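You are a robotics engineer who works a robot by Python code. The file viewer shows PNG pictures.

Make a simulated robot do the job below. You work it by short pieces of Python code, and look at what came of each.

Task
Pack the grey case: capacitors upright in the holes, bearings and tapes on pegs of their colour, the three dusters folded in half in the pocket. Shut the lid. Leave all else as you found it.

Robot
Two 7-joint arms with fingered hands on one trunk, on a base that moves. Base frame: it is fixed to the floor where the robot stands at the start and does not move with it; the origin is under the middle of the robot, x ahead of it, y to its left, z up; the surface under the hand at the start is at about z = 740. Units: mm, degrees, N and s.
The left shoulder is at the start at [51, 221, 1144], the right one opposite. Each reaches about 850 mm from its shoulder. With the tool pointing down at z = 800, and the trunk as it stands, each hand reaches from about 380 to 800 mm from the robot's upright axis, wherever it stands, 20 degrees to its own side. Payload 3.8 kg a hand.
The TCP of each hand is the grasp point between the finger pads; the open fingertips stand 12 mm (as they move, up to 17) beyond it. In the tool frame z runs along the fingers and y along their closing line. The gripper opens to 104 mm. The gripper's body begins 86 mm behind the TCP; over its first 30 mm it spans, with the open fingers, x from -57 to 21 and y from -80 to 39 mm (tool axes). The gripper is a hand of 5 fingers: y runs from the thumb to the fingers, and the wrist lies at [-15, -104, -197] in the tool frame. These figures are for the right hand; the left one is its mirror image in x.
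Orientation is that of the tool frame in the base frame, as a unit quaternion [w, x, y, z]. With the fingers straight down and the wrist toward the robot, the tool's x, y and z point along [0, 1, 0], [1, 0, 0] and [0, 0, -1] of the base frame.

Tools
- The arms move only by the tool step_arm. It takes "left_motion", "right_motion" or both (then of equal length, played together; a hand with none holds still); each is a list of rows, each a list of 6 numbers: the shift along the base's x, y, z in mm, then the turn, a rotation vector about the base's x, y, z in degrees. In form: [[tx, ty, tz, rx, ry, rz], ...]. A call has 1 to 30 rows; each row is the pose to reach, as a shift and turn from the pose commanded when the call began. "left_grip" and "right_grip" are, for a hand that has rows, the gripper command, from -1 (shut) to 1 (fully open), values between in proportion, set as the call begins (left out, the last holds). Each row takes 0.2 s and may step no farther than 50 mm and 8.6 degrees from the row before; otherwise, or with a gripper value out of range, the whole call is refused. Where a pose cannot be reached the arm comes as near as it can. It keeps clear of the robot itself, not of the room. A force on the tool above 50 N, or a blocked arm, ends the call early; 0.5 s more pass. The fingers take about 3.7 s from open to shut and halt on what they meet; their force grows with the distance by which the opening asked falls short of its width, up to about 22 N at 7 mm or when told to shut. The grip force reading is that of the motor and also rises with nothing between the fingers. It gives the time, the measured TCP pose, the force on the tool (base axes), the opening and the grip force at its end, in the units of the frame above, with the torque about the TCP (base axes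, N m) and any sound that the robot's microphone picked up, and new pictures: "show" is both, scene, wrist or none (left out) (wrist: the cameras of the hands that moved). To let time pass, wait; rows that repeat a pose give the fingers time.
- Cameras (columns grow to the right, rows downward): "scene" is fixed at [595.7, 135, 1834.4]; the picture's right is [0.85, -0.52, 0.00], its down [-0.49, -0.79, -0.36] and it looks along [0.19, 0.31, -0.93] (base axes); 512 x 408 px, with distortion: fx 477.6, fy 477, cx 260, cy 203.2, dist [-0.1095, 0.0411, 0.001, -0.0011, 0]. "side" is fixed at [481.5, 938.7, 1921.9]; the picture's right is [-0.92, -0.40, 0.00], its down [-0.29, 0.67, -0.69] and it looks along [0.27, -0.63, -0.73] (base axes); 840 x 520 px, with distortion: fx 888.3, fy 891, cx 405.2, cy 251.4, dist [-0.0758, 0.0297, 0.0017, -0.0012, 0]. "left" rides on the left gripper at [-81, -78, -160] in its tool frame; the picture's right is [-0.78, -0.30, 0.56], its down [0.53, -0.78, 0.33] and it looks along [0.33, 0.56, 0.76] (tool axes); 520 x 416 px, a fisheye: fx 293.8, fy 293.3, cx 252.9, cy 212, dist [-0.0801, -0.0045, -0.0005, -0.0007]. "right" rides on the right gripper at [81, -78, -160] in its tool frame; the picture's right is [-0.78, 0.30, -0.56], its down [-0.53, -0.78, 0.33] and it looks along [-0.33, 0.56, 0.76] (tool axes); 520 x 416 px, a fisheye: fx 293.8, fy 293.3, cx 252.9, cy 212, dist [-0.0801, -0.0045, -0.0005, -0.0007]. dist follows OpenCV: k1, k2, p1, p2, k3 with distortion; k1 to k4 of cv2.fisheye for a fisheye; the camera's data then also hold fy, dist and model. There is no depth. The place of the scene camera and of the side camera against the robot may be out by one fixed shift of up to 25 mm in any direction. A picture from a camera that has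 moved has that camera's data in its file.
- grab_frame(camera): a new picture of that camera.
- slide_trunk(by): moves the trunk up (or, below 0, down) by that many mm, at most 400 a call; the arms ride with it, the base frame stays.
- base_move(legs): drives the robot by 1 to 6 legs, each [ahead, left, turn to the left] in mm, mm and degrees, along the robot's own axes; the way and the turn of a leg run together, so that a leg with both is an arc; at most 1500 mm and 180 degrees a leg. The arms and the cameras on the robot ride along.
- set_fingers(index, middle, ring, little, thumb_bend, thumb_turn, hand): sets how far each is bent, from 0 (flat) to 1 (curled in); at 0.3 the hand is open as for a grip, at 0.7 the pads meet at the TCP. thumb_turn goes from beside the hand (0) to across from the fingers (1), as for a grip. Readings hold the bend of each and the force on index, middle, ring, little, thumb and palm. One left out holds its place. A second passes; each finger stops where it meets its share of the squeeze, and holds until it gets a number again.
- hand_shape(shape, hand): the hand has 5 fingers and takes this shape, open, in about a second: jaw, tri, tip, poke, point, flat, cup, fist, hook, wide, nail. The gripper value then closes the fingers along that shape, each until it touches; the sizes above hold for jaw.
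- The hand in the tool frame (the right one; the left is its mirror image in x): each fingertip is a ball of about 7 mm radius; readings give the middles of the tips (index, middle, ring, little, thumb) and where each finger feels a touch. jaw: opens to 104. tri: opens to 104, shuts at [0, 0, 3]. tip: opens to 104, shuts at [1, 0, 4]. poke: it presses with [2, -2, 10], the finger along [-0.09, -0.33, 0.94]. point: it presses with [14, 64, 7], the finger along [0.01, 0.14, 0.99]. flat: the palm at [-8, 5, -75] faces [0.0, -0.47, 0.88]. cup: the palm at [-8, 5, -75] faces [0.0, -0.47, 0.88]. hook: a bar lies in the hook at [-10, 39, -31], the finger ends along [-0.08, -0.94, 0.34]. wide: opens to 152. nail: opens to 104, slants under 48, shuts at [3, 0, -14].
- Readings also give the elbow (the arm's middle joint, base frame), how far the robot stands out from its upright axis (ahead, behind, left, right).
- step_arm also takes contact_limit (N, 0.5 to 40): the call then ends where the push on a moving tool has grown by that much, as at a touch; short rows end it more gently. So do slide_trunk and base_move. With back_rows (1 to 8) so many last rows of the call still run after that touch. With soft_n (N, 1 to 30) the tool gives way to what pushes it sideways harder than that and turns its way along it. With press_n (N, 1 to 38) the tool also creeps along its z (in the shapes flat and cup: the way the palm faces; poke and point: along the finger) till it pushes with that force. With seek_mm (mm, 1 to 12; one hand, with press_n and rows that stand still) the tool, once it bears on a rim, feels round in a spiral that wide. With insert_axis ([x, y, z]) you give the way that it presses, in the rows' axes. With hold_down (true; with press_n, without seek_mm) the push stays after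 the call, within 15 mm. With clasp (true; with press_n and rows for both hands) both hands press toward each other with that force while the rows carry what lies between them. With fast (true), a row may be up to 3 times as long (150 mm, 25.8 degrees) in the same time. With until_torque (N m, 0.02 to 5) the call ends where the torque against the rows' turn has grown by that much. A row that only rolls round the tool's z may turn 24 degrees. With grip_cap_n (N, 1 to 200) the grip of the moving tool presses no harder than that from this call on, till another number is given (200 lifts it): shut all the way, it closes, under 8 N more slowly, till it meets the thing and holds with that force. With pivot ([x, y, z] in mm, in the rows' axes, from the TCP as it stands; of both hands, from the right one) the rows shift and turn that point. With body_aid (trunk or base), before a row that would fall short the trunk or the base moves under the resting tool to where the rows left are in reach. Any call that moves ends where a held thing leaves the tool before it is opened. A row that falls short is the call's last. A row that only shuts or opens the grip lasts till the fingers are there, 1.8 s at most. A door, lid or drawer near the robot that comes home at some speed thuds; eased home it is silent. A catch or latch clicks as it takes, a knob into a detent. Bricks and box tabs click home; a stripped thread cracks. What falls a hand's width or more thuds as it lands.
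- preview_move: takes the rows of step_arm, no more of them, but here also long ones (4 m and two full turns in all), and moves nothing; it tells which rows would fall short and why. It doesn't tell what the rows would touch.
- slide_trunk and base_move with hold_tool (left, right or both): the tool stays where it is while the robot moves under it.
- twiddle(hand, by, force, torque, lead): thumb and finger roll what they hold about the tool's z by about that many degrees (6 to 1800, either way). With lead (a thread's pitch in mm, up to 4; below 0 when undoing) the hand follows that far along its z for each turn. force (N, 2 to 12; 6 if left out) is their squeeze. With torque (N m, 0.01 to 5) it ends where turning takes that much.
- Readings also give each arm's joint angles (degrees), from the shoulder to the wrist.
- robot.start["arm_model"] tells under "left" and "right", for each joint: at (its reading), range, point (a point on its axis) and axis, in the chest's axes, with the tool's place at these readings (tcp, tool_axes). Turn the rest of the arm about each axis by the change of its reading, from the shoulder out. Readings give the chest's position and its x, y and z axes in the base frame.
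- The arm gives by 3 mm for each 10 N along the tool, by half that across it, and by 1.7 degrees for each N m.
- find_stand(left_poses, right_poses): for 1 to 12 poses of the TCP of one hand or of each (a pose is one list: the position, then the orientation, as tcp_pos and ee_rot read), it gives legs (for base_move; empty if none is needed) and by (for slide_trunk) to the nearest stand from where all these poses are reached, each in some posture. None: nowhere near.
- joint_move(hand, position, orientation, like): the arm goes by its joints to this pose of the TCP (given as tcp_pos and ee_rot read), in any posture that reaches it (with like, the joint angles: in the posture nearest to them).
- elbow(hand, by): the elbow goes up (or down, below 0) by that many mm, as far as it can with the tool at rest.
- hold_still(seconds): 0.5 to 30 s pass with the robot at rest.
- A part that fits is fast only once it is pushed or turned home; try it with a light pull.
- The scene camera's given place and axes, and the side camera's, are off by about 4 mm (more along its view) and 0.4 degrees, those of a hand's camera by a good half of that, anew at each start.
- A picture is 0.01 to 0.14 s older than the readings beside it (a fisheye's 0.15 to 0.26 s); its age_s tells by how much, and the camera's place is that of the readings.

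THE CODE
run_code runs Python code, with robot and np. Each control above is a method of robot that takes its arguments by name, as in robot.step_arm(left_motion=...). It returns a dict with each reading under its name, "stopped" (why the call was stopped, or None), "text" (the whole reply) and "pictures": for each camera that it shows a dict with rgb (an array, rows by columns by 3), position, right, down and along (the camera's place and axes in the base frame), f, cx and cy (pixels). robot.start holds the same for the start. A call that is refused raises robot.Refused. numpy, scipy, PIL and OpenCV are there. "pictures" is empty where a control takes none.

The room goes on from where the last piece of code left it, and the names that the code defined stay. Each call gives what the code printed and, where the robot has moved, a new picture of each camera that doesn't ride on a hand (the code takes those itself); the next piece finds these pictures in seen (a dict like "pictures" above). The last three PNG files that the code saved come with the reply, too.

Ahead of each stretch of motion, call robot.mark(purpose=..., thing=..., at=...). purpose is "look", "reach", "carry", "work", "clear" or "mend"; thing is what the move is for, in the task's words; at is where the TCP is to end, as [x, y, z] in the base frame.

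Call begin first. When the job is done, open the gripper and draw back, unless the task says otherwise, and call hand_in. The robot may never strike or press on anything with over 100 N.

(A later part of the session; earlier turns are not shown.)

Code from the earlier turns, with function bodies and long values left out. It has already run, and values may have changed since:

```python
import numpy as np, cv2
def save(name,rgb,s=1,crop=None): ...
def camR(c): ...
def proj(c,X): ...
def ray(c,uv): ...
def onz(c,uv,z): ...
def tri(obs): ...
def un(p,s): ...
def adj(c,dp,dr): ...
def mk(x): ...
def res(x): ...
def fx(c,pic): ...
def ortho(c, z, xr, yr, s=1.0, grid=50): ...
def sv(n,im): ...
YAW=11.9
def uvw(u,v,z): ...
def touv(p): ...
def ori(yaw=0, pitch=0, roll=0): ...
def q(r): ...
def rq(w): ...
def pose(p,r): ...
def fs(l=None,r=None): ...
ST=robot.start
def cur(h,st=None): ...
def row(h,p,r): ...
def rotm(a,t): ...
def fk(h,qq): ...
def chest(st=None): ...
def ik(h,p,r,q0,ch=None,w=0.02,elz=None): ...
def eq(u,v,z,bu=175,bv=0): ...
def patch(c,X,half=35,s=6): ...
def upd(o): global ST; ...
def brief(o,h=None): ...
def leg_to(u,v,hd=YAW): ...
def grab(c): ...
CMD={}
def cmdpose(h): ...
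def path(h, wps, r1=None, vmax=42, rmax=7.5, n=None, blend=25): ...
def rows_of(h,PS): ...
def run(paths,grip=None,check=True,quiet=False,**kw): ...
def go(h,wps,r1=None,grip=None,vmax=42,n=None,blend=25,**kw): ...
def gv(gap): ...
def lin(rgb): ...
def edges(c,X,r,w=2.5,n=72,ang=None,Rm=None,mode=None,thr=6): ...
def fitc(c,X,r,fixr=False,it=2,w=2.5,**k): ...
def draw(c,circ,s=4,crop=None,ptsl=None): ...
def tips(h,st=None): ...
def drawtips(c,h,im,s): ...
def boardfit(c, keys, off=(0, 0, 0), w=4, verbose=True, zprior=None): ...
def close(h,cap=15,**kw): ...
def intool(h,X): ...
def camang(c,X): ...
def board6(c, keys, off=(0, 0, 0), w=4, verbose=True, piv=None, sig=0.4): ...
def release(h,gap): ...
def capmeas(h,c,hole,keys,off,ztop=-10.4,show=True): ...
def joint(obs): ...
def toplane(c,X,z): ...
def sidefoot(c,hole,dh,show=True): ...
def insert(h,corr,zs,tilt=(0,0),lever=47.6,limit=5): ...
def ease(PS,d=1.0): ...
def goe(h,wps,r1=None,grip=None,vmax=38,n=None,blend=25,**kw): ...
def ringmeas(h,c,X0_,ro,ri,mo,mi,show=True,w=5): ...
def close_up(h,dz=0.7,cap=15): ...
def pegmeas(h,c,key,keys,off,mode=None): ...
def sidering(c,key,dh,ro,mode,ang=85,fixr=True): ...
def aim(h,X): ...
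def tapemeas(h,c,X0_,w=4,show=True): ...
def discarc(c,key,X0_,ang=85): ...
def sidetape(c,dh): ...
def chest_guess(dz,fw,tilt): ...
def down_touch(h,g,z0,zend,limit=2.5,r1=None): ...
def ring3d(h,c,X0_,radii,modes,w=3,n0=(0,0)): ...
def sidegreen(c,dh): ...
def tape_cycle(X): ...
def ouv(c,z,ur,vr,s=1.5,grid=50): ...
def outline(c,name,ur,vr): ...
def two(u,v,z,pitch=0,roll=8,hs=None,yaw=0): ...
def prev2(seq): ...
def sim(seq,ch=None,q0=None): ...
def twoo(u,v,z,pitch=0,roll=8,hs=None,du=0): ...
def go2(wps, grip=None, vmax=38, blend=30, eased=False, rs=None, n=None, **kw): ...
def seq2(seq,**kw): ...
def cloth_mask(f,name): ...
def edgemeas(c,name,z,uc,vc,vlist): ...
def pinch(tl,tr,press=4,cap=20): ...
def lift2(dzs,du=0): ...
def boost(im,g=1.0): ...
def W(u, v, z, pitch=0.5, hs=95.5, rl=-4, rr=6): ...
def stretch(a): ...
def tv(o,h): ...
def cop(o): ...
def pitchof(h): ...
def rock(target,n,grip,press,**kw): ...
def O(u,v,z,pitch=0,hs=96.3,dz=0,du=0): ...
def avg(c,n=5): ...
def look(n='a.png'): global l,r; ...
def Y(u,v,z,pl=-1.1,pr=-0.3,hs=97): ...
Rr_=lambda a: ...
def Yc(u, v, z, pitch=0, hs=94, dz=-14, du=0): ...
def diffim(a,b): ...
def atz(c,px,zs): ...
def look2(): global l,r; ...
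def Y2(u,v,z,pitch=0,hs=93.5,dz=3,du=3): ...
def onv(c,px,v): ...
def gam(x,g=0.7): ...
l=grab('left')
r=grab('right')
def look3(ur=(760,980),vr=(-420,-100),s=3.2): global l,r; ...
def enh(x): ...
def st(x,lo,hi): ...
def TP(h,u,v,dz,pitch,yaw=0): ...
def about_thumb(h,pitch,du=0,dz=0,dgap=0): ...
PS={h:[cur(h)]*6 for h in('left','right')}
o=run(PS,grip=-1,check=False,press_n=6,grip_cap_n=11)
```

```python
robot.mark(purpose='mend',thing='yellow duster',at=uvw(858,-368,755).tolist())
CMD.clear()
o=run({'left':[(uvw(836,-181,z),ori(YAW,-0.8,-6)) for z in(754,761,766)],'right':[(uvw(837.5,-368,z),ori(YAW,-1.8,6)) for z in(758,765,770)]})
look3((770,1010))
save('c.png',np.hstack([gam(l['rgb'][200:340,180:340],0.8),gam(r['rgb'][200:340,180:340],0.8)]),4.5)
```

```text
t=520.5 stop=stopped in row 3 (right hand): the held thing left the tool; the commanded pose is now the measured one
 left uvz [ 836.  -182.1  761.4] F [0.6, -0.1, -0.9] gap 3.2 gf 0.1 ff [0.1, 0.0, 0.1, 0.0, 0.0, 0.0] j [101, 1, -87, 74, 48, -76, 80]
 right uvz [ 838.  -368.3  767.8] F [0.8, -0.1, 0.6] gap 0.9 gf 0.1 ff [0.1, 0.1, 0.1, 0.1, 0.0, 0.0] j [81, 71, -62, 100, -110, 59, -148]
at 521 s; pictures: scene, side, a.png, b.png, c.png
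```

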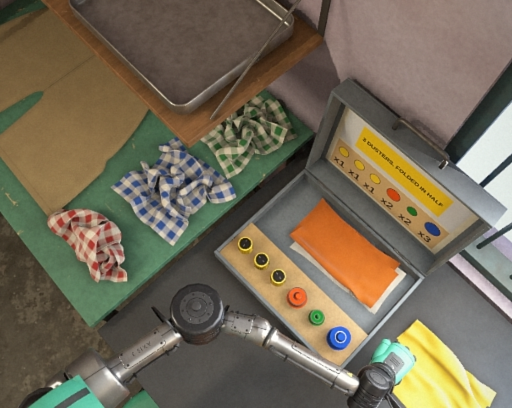

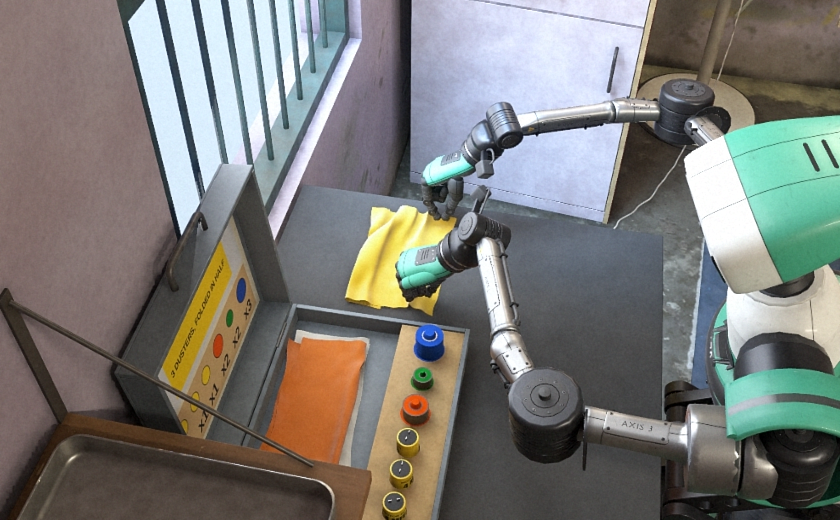

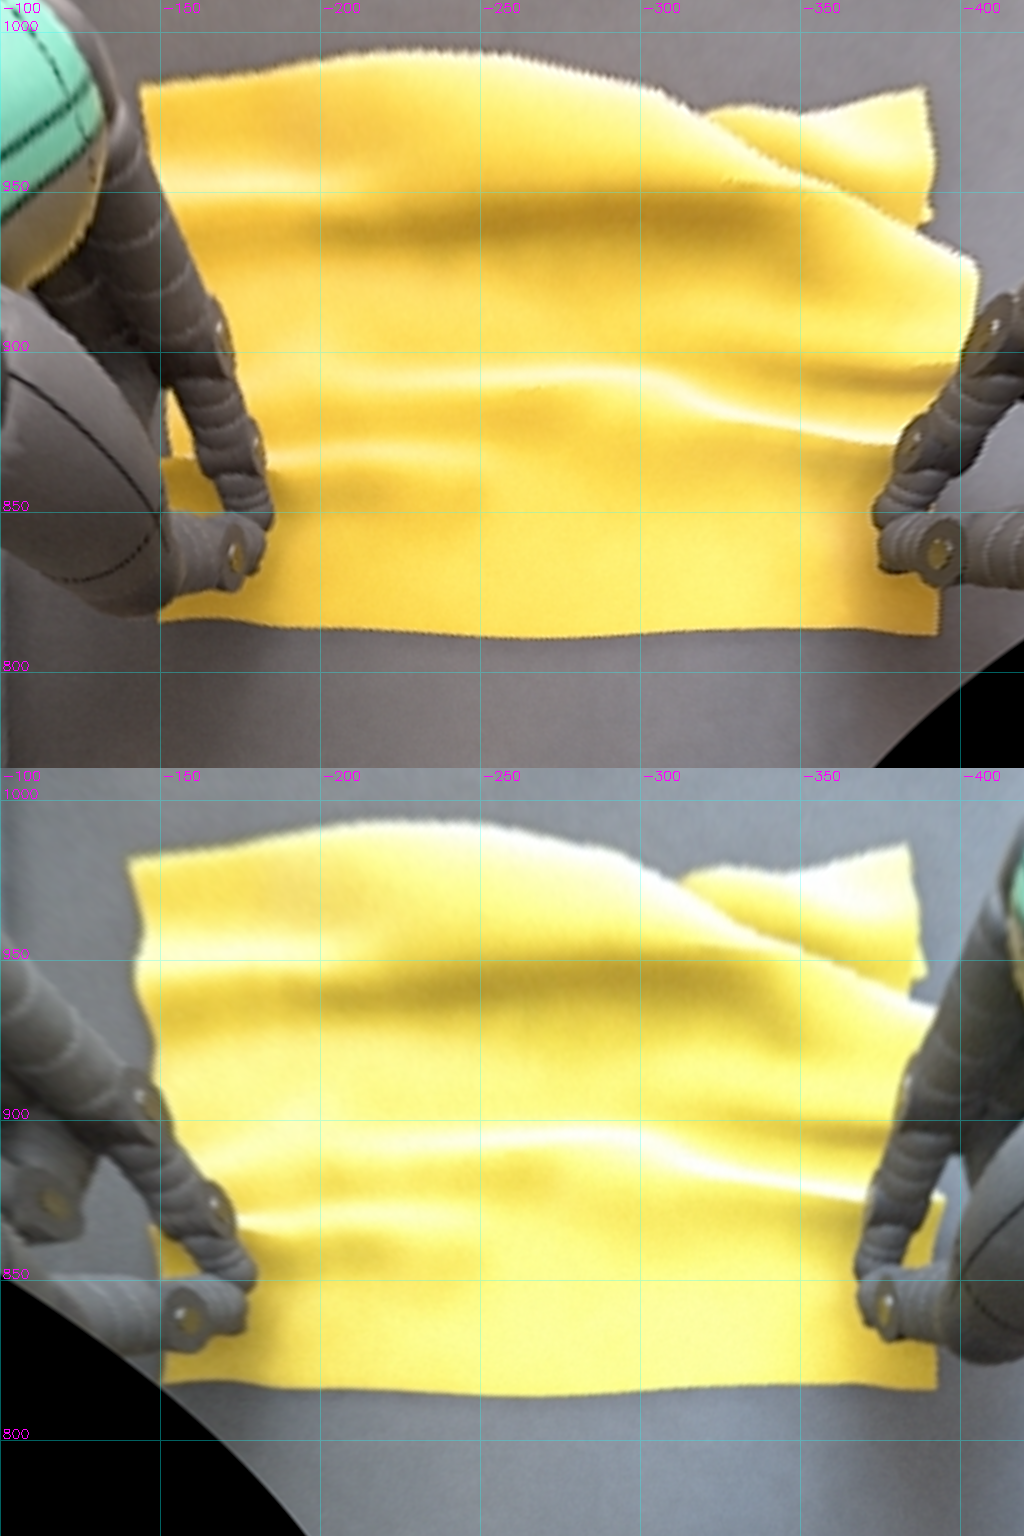

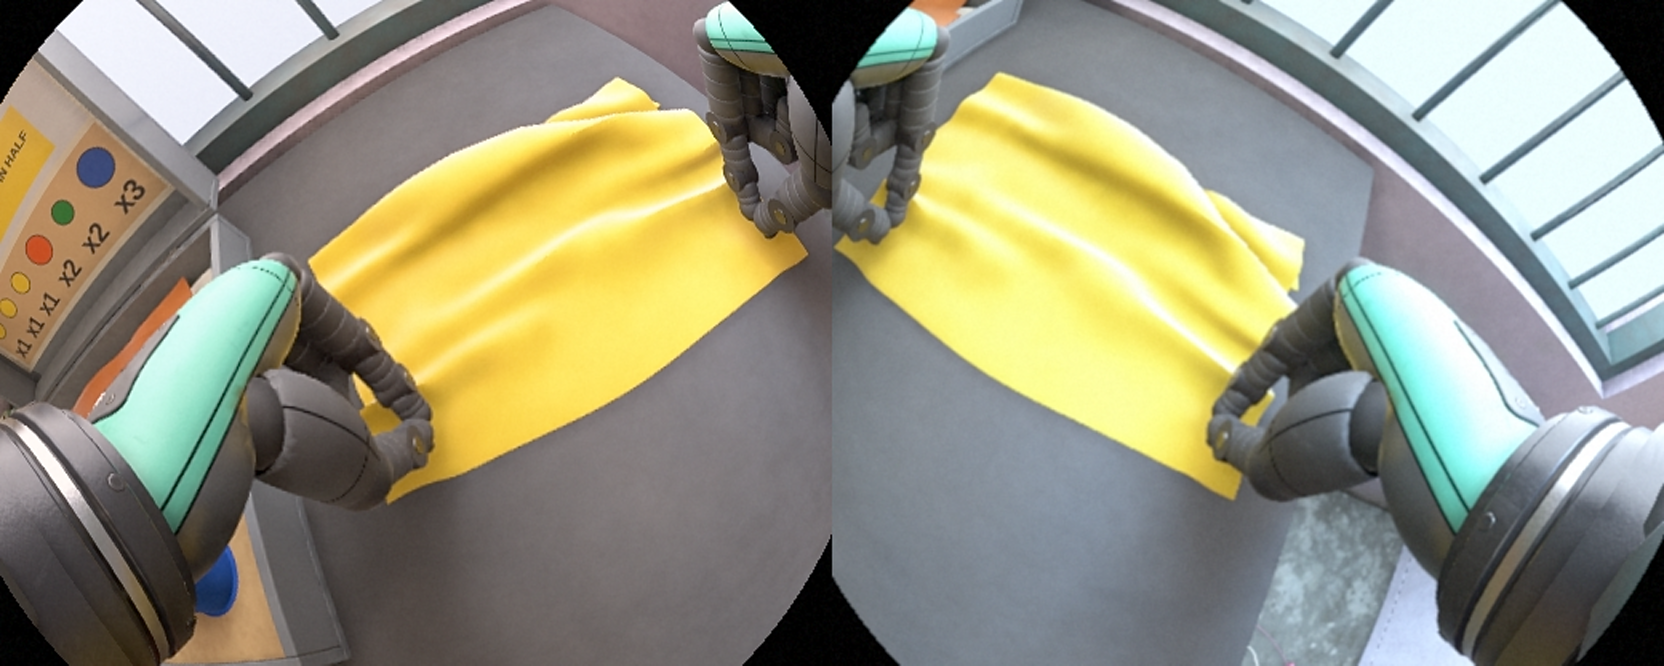

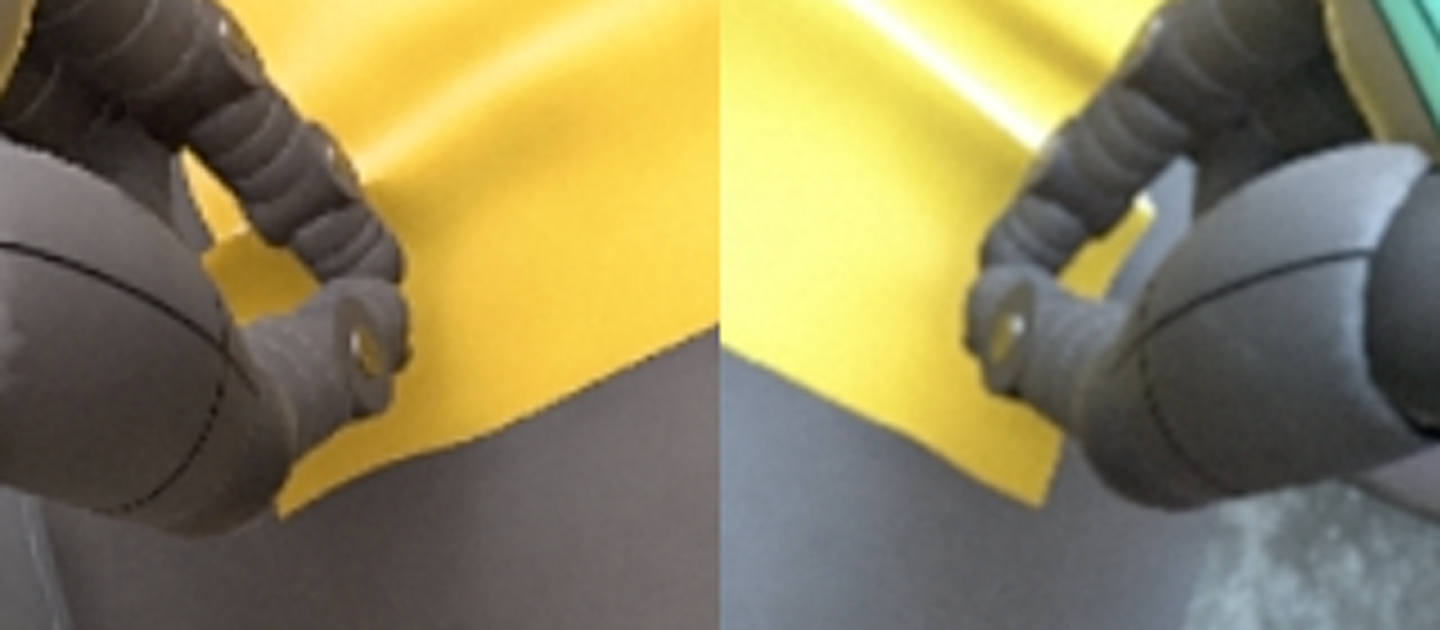

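```python
CMD.clear()
PS={'left':[(uvw(u,-180,z),ori(YAW,-0.8,-6)) for u,z in((838,769),(843,773),(849,774),(853,773),(855,770),(855,766),(855,762),(855,759))],
    'right':[(uvw(u,-368,z),ori(YAW,-1.5,6)) for u,z in((840,774),(846,778),(852,779),(857,778),(859,775),(859,771),(859,767),(859,763.5))]}
o=run(PS,grip=gv(32))
for h in('left','right'): print(round(pitchof(h),1),np.round([touv(x) for x in tips(h)],1)[[0,4]].tolist())
look3((770,1010))
save('c.png',np.hstack([gam(l['rgb'][200:340,180:340],0.8),gam(r['rgb'][200:340,180:340],0.8)]),4.5)
```

```text
t=522.6 stop=None
 left uvz [ 855.1 -179.8  759.3] F [0.6, -0.2, -0.8] gap 31.1 gf 0.0 ff [0.1, 0.1, 0.1, 0.0, 0.0, 0.0] j [100, -1, -86, 69, 48, -74, 76]
 right uvz [ 859.4 -368.3  763.5] F [0.3, -0.7, 0.6] gap 30.4 gf 0.1 ff [0.0, 0.0, 0.0, 0.1, 0.0, 0.0] j [82, 67, -62, 95, -112, 59, -150]
-1.1 [[878.4, -180.4, 754.5], [831.2, -180.1, 756.7]]
-1.5 [[882.5, -368.1, 759.1], [835.3, -368.2, 761.3]]
at 523 s; pictures: scene, side, a.png, b.png, c.png
```

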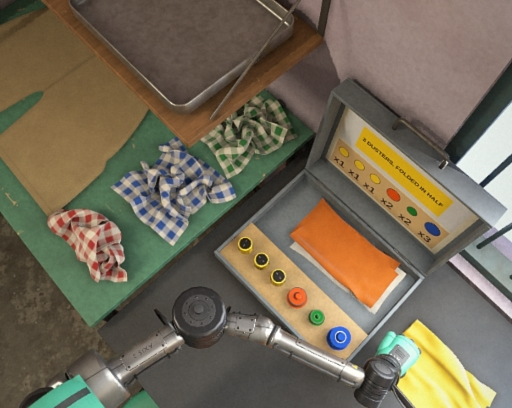

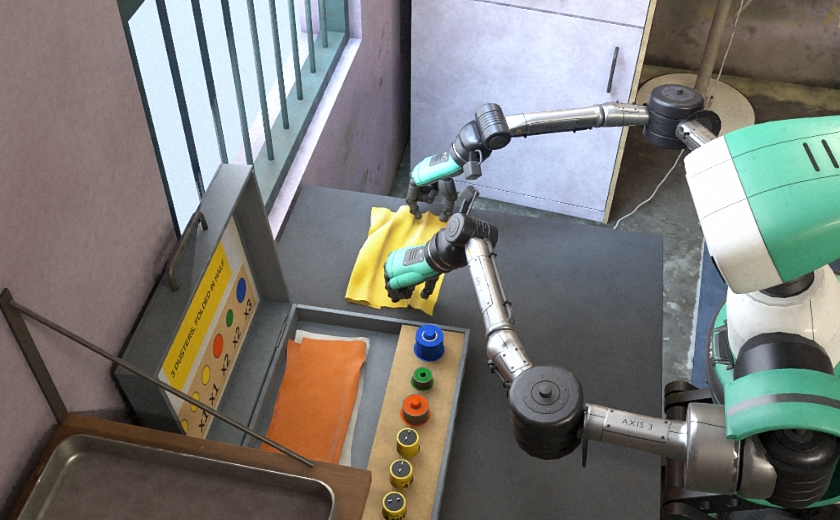

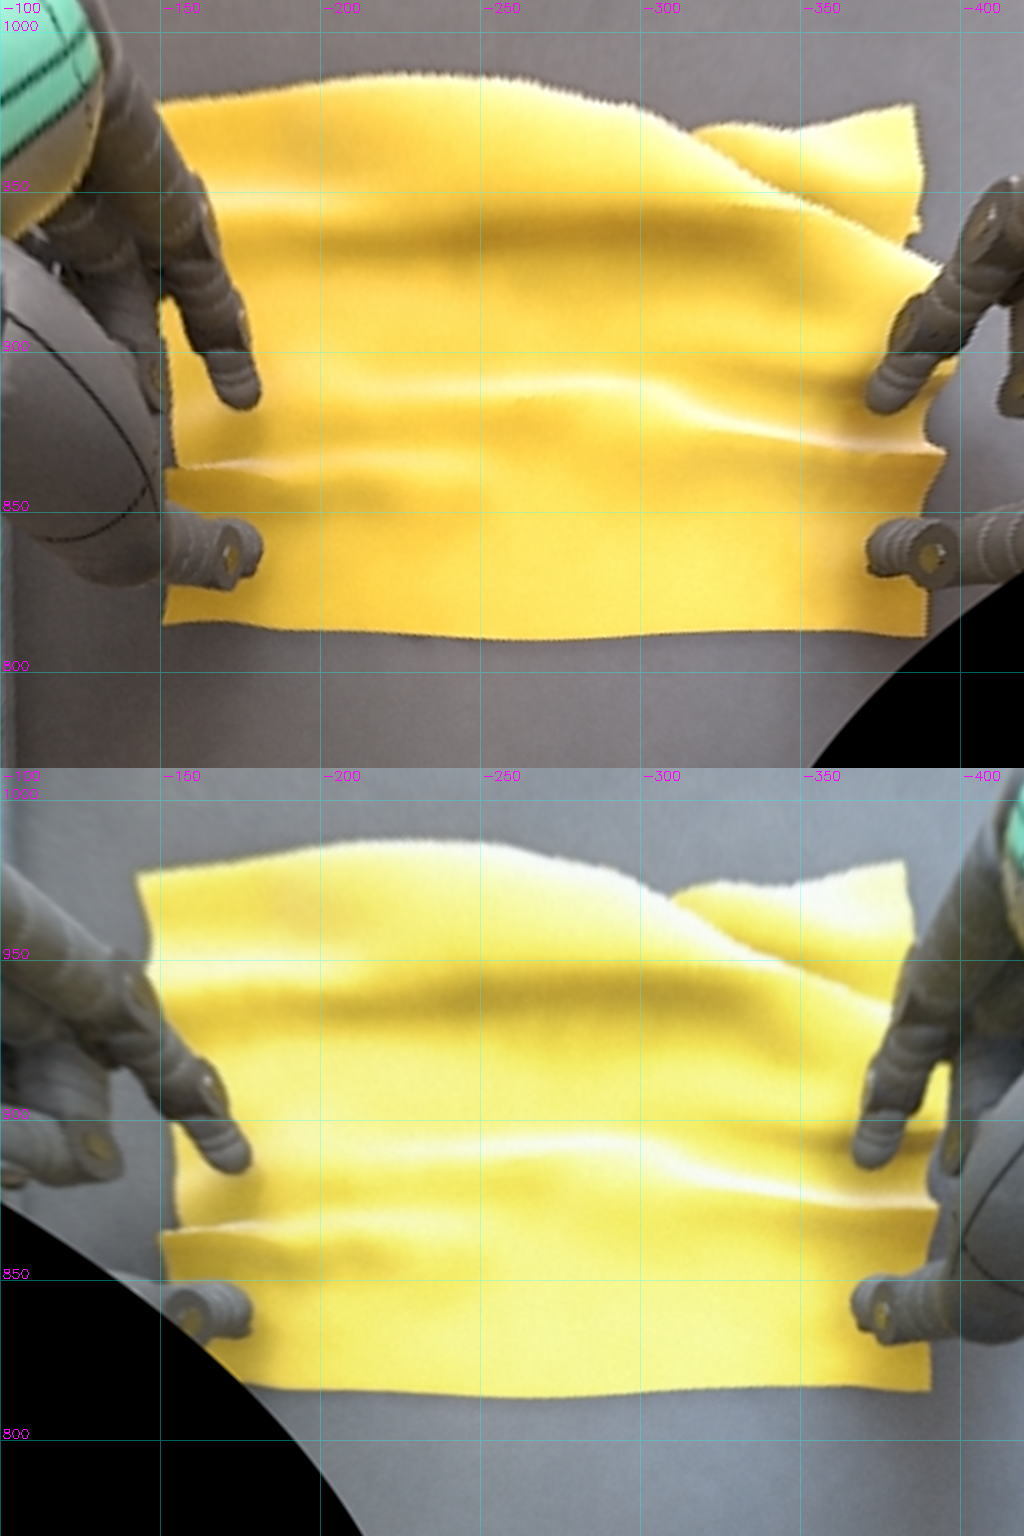

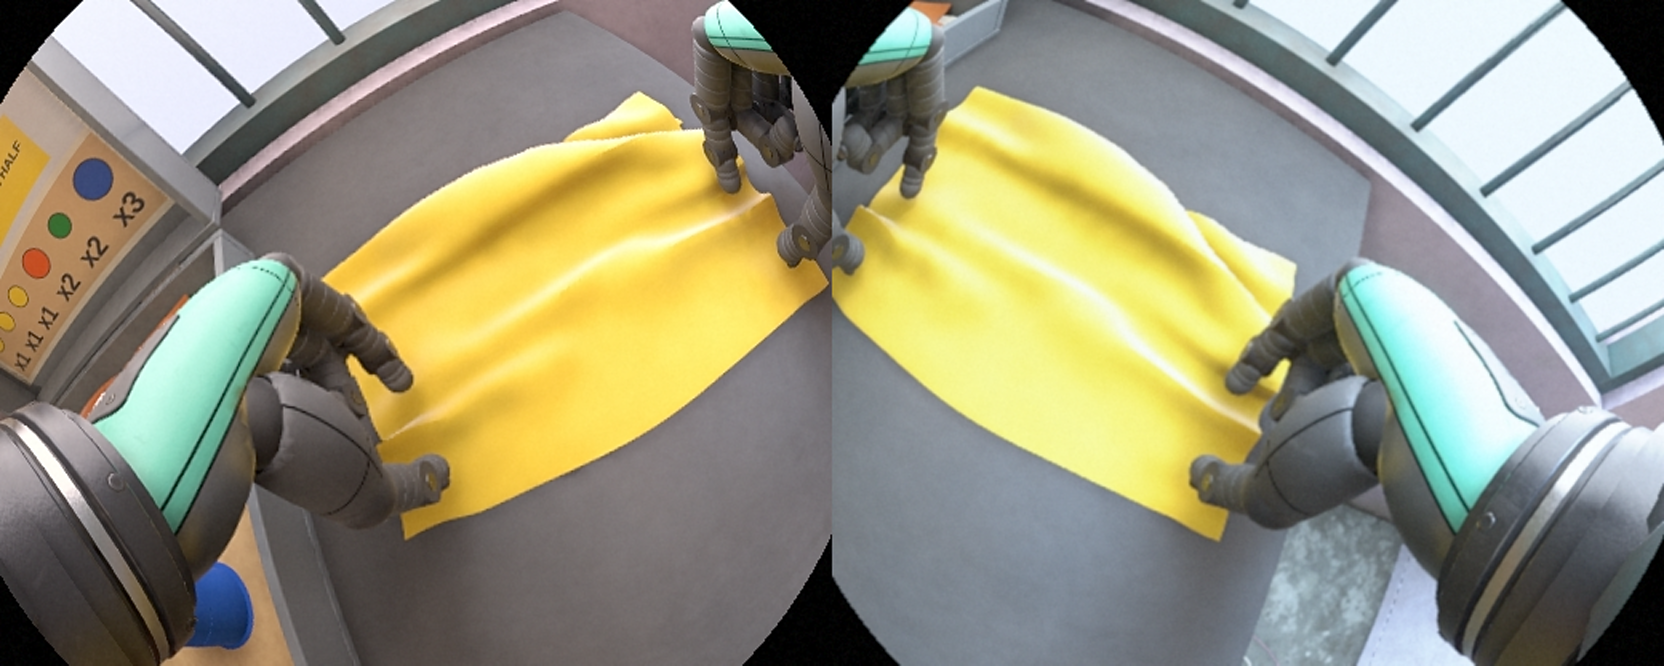

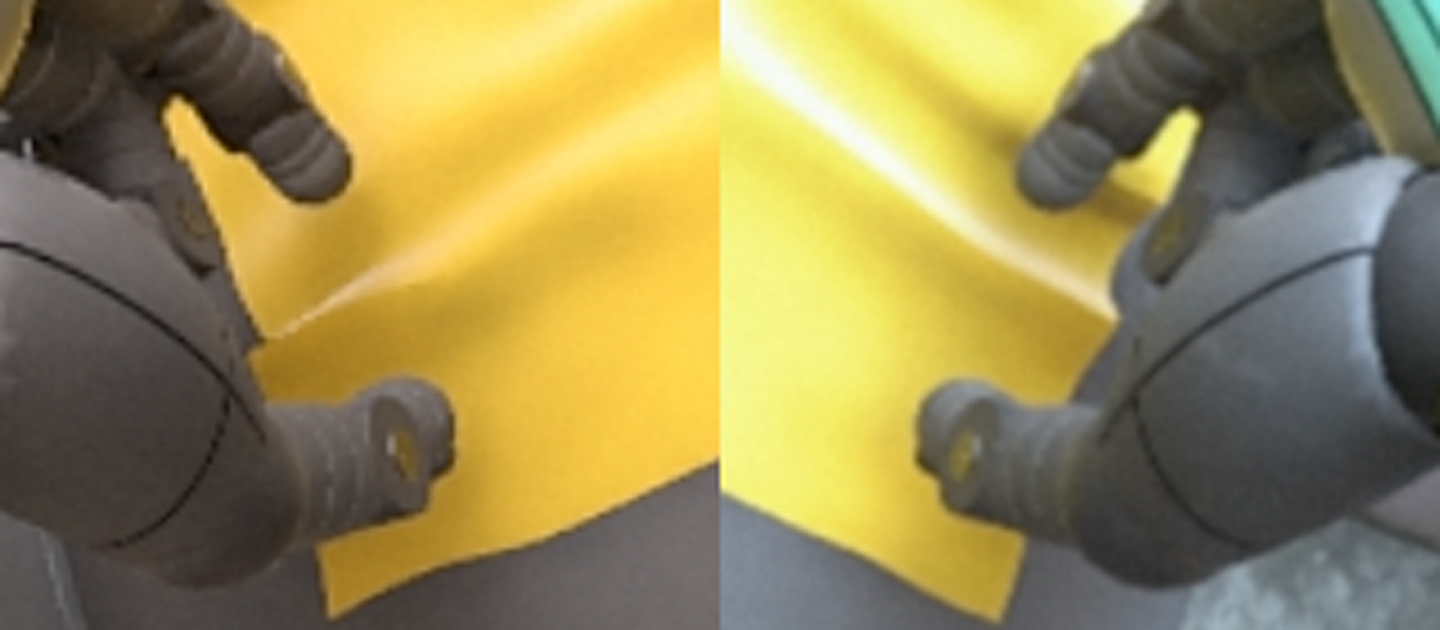

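```python
robot.mark(purpose='reach',thing='yellow duster',at=uvw(861,-370,753.5).tolist())
F0={h:touv(np.array(ST[h+'_contact_force'])) for h in('left','right')};T0={h:tv(ST,h) for h in('left','right')}
PS={'left':[(uvw(858,-175,z),ori(YAW,-0.8,-6)) for z in(756,752.5,750.5,750,750)],
    'right':[(uvw(861,-370,z),ori(YAW,-1.3,6)) for z in(760,756.5,754.5,754,754)]}
o=run(PS,press_n=4,check=False);cop(o)
PS={h:[cur(h)]*7 for h in('left','right')};CMD.clear()
o=run(PS,grip=-1,check=False,press_n=4,grip_cap_n=11);cop(o)
look3((770,1010))
save('c.png',np.hstack([gam(l['rgb'][200:340,180:340],0.8),gam(r['rgb'][200:340,180:340],0.8)]),4.5)
```

```text
t=523.7 stop=None
 left uvz [ 858.  -175.2  749.8] F [1.4, -0.6, 6.3] gap 32.0 gf 0.1 ff [0.1, 0.0, 0.0, 0.0, 0.1, 0.0] j [99, 0, -87, 70, 46, -73, 77]
 right uvz [ 861.2 -369.8  754.2] F [0.8, -1.0, 5.7] gap 31.1 gf 0.0 ff [0.0, 0.1, 0.0, 0.1, 0.0, 0.0] j [81, 67, -63, 94, -112, 57, -150]
left F [ 0.7 -0.6  7.1] t [ -17.  -129.3  -10. ] cop u 17.1 [[881.4, -175.8, 745.3], [834.2, -175.5, 746.9]]
right F [ 0.4 -0.4  5.1] t [ -62.3 -150.4  -40. ] cop u 28.6 [[884.4, -369.6, 750.1], [837.1, -369.7, 751.8]]
t=527.5 stop=None
 left uvz [ 857.1 -175.8  750. ] F [-1.3, -0.1, 4.0] gap 5.8 gf 12.0 ff [0.0, 0.0, 0.1, 0.0, 0.1, 0.0] j [99, 0, -87, 69, 47, -73, 76]
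 right uvz [ 860.8 -370.   754. ] F [0.6, -1.4, 3.8] gap 5.1 gf 10.5 ff [0.0, 0.1, 0.0, 0.0, 0.0, 0.0] j [81, 67, -63, 94, -112, 57, -150]
left F [-1.8  0.5  4.8] t [-51.    0.5 -20. ] cop u 4.1 [[871.8, -177.2, 747.0], [857.2, -176.9, 747.1]]
right F [ 0.1 -0.7  3.2] t [-27.8 -35.  -20. ] cop u 10.4 [[876.7, -368.5, 749.4], [863.2, -368.9, 751.8]]
at 528 s; pictures: scene, side, a.png, b.png, c.png
```

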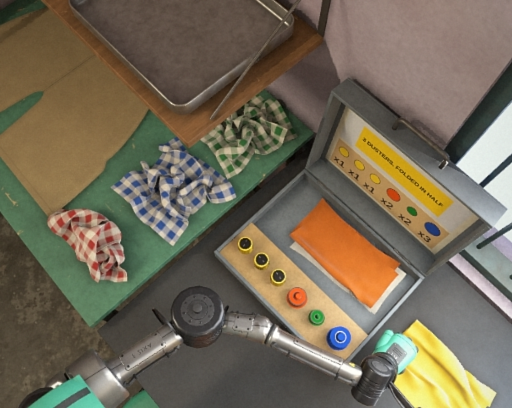

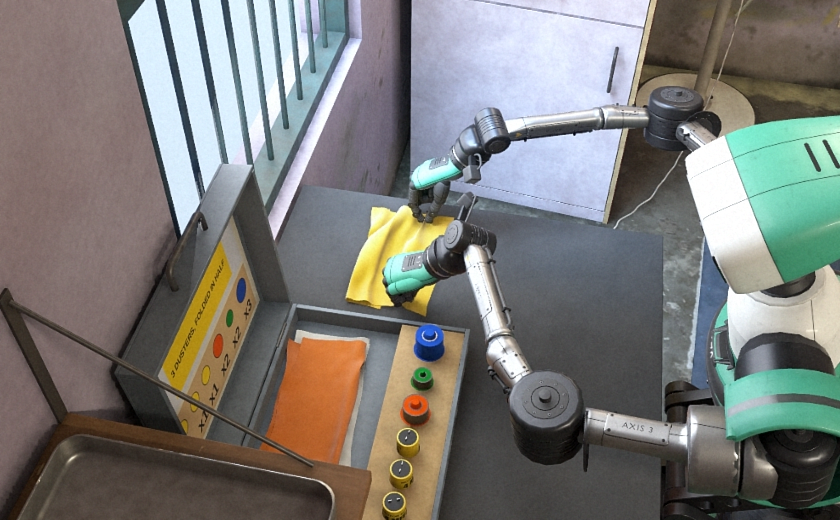

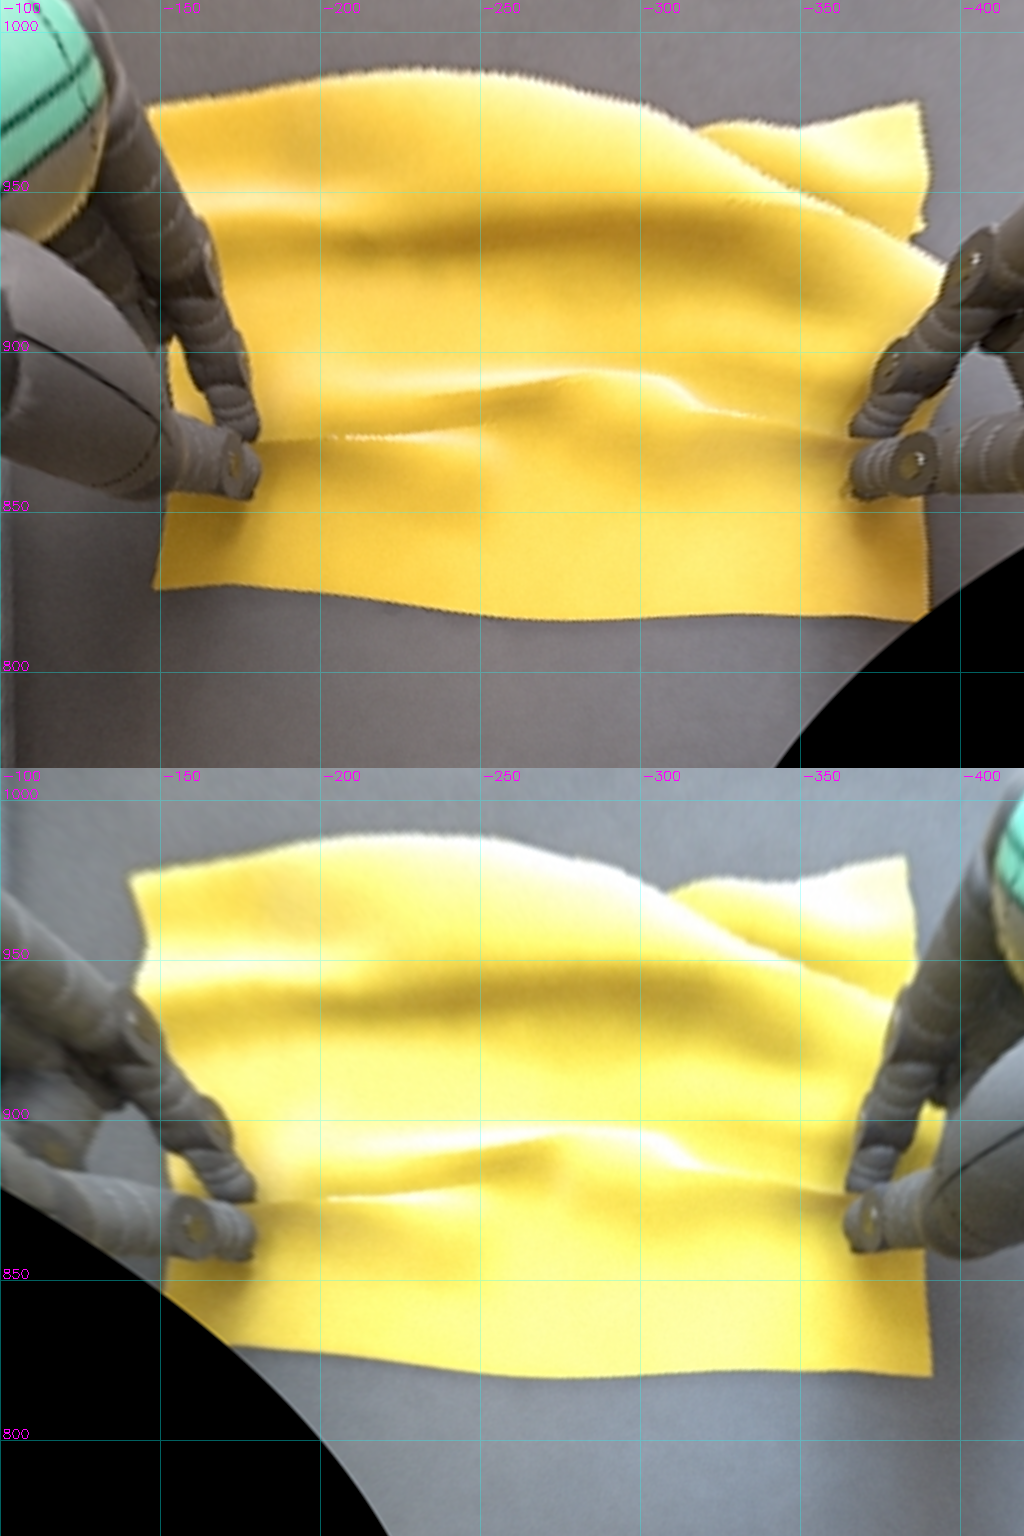

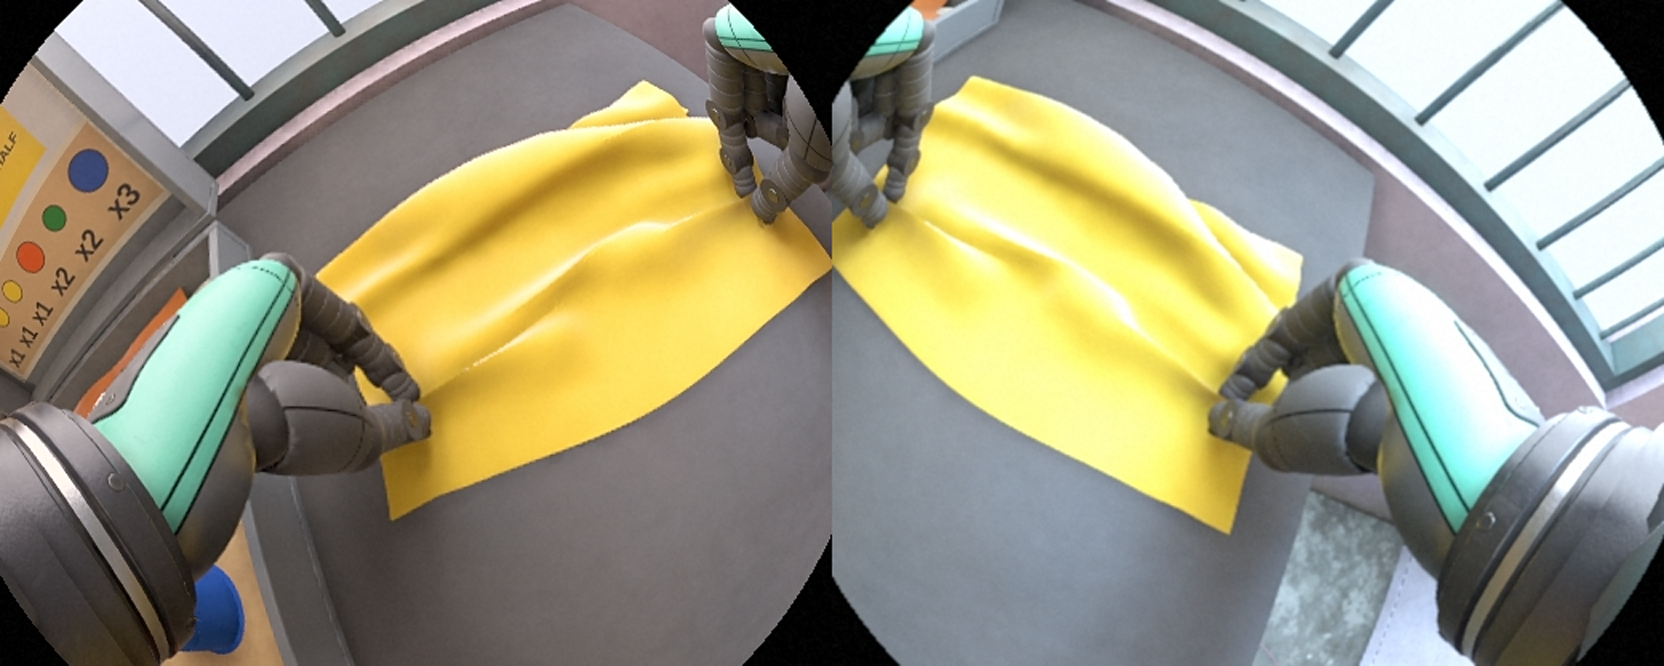

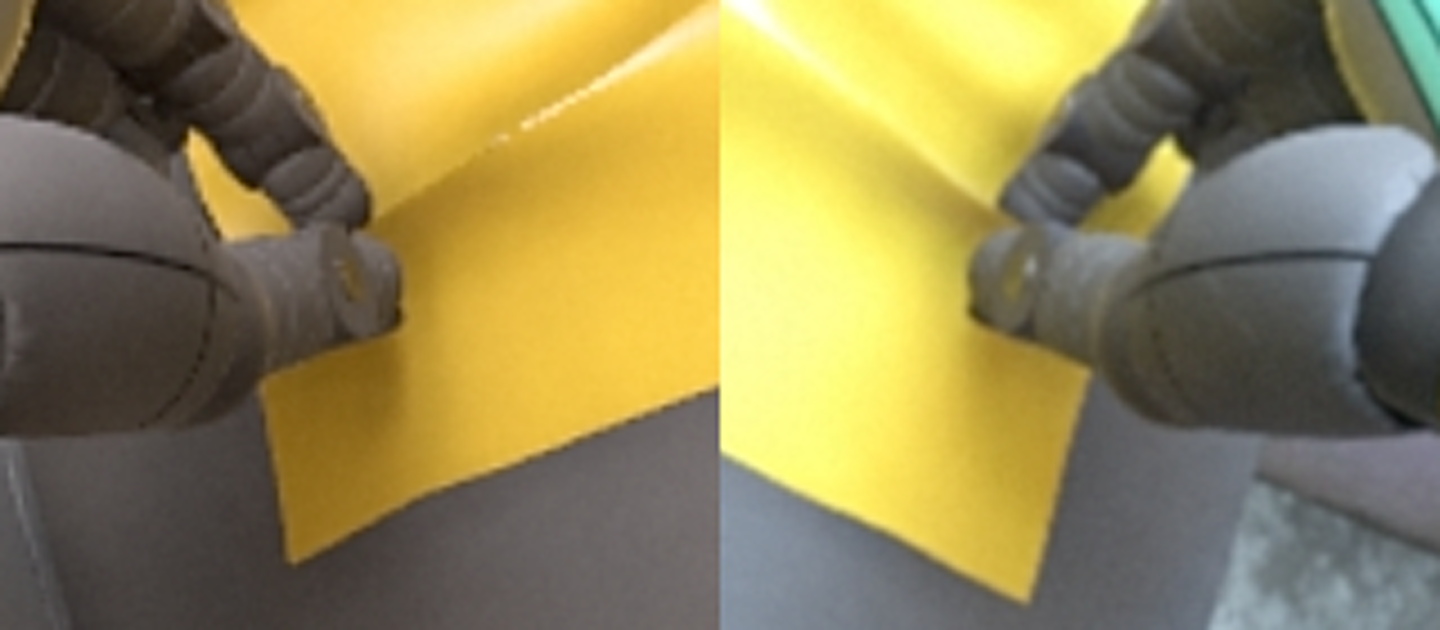

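```python
robot.mark(purpose='carry',thing='yellow duster',at=uvw(865,-370,779).tolist())
CMD.clear()
o=lift2([2,4,7,10,14,19,25],du=4)
for h in('left','right'): print(round(pitchof(h),1),np.round([touv(x) for x in tips(h)],1)[[0,4]].tolist())
look3((770,1010))
save('c.png',np.hstack([gam(l['rgb'][200:340,180:340],0.8),gam(r['rgb'][200:340,180:340],0.8)]),4.5)
```

```text
t=529.4 stop=None
 left uvz [ 861.6 -175.1  772.1] F [0.4, -0.2, -0.7] gap 5.5 gf 11.2 ff [0.0, 0.1, 0.0, 0.1, 0.0, 0.1] j [101, 0, -85, 69, 48, -75, 75]
 right uvz [ 865.5 -369.3  777.8] F [-0.1, -0.8, 0.8] gap 4.6 gf 11.4 ff [0.1, 0.0, 0.1, 0.1, 0.1, 0.1] j [83, 66, -62, 94, -111, 60, -151]
-1.0 [[875.8, -176.8, 769.3], [861.8, -176.2, 769.2]]
-1.3 [[880.8, -367.7, 774.1], [866.5, -368.1, 775.6]]
at 531 s; pictures: scene, side, a.png, b.png, c.png
```

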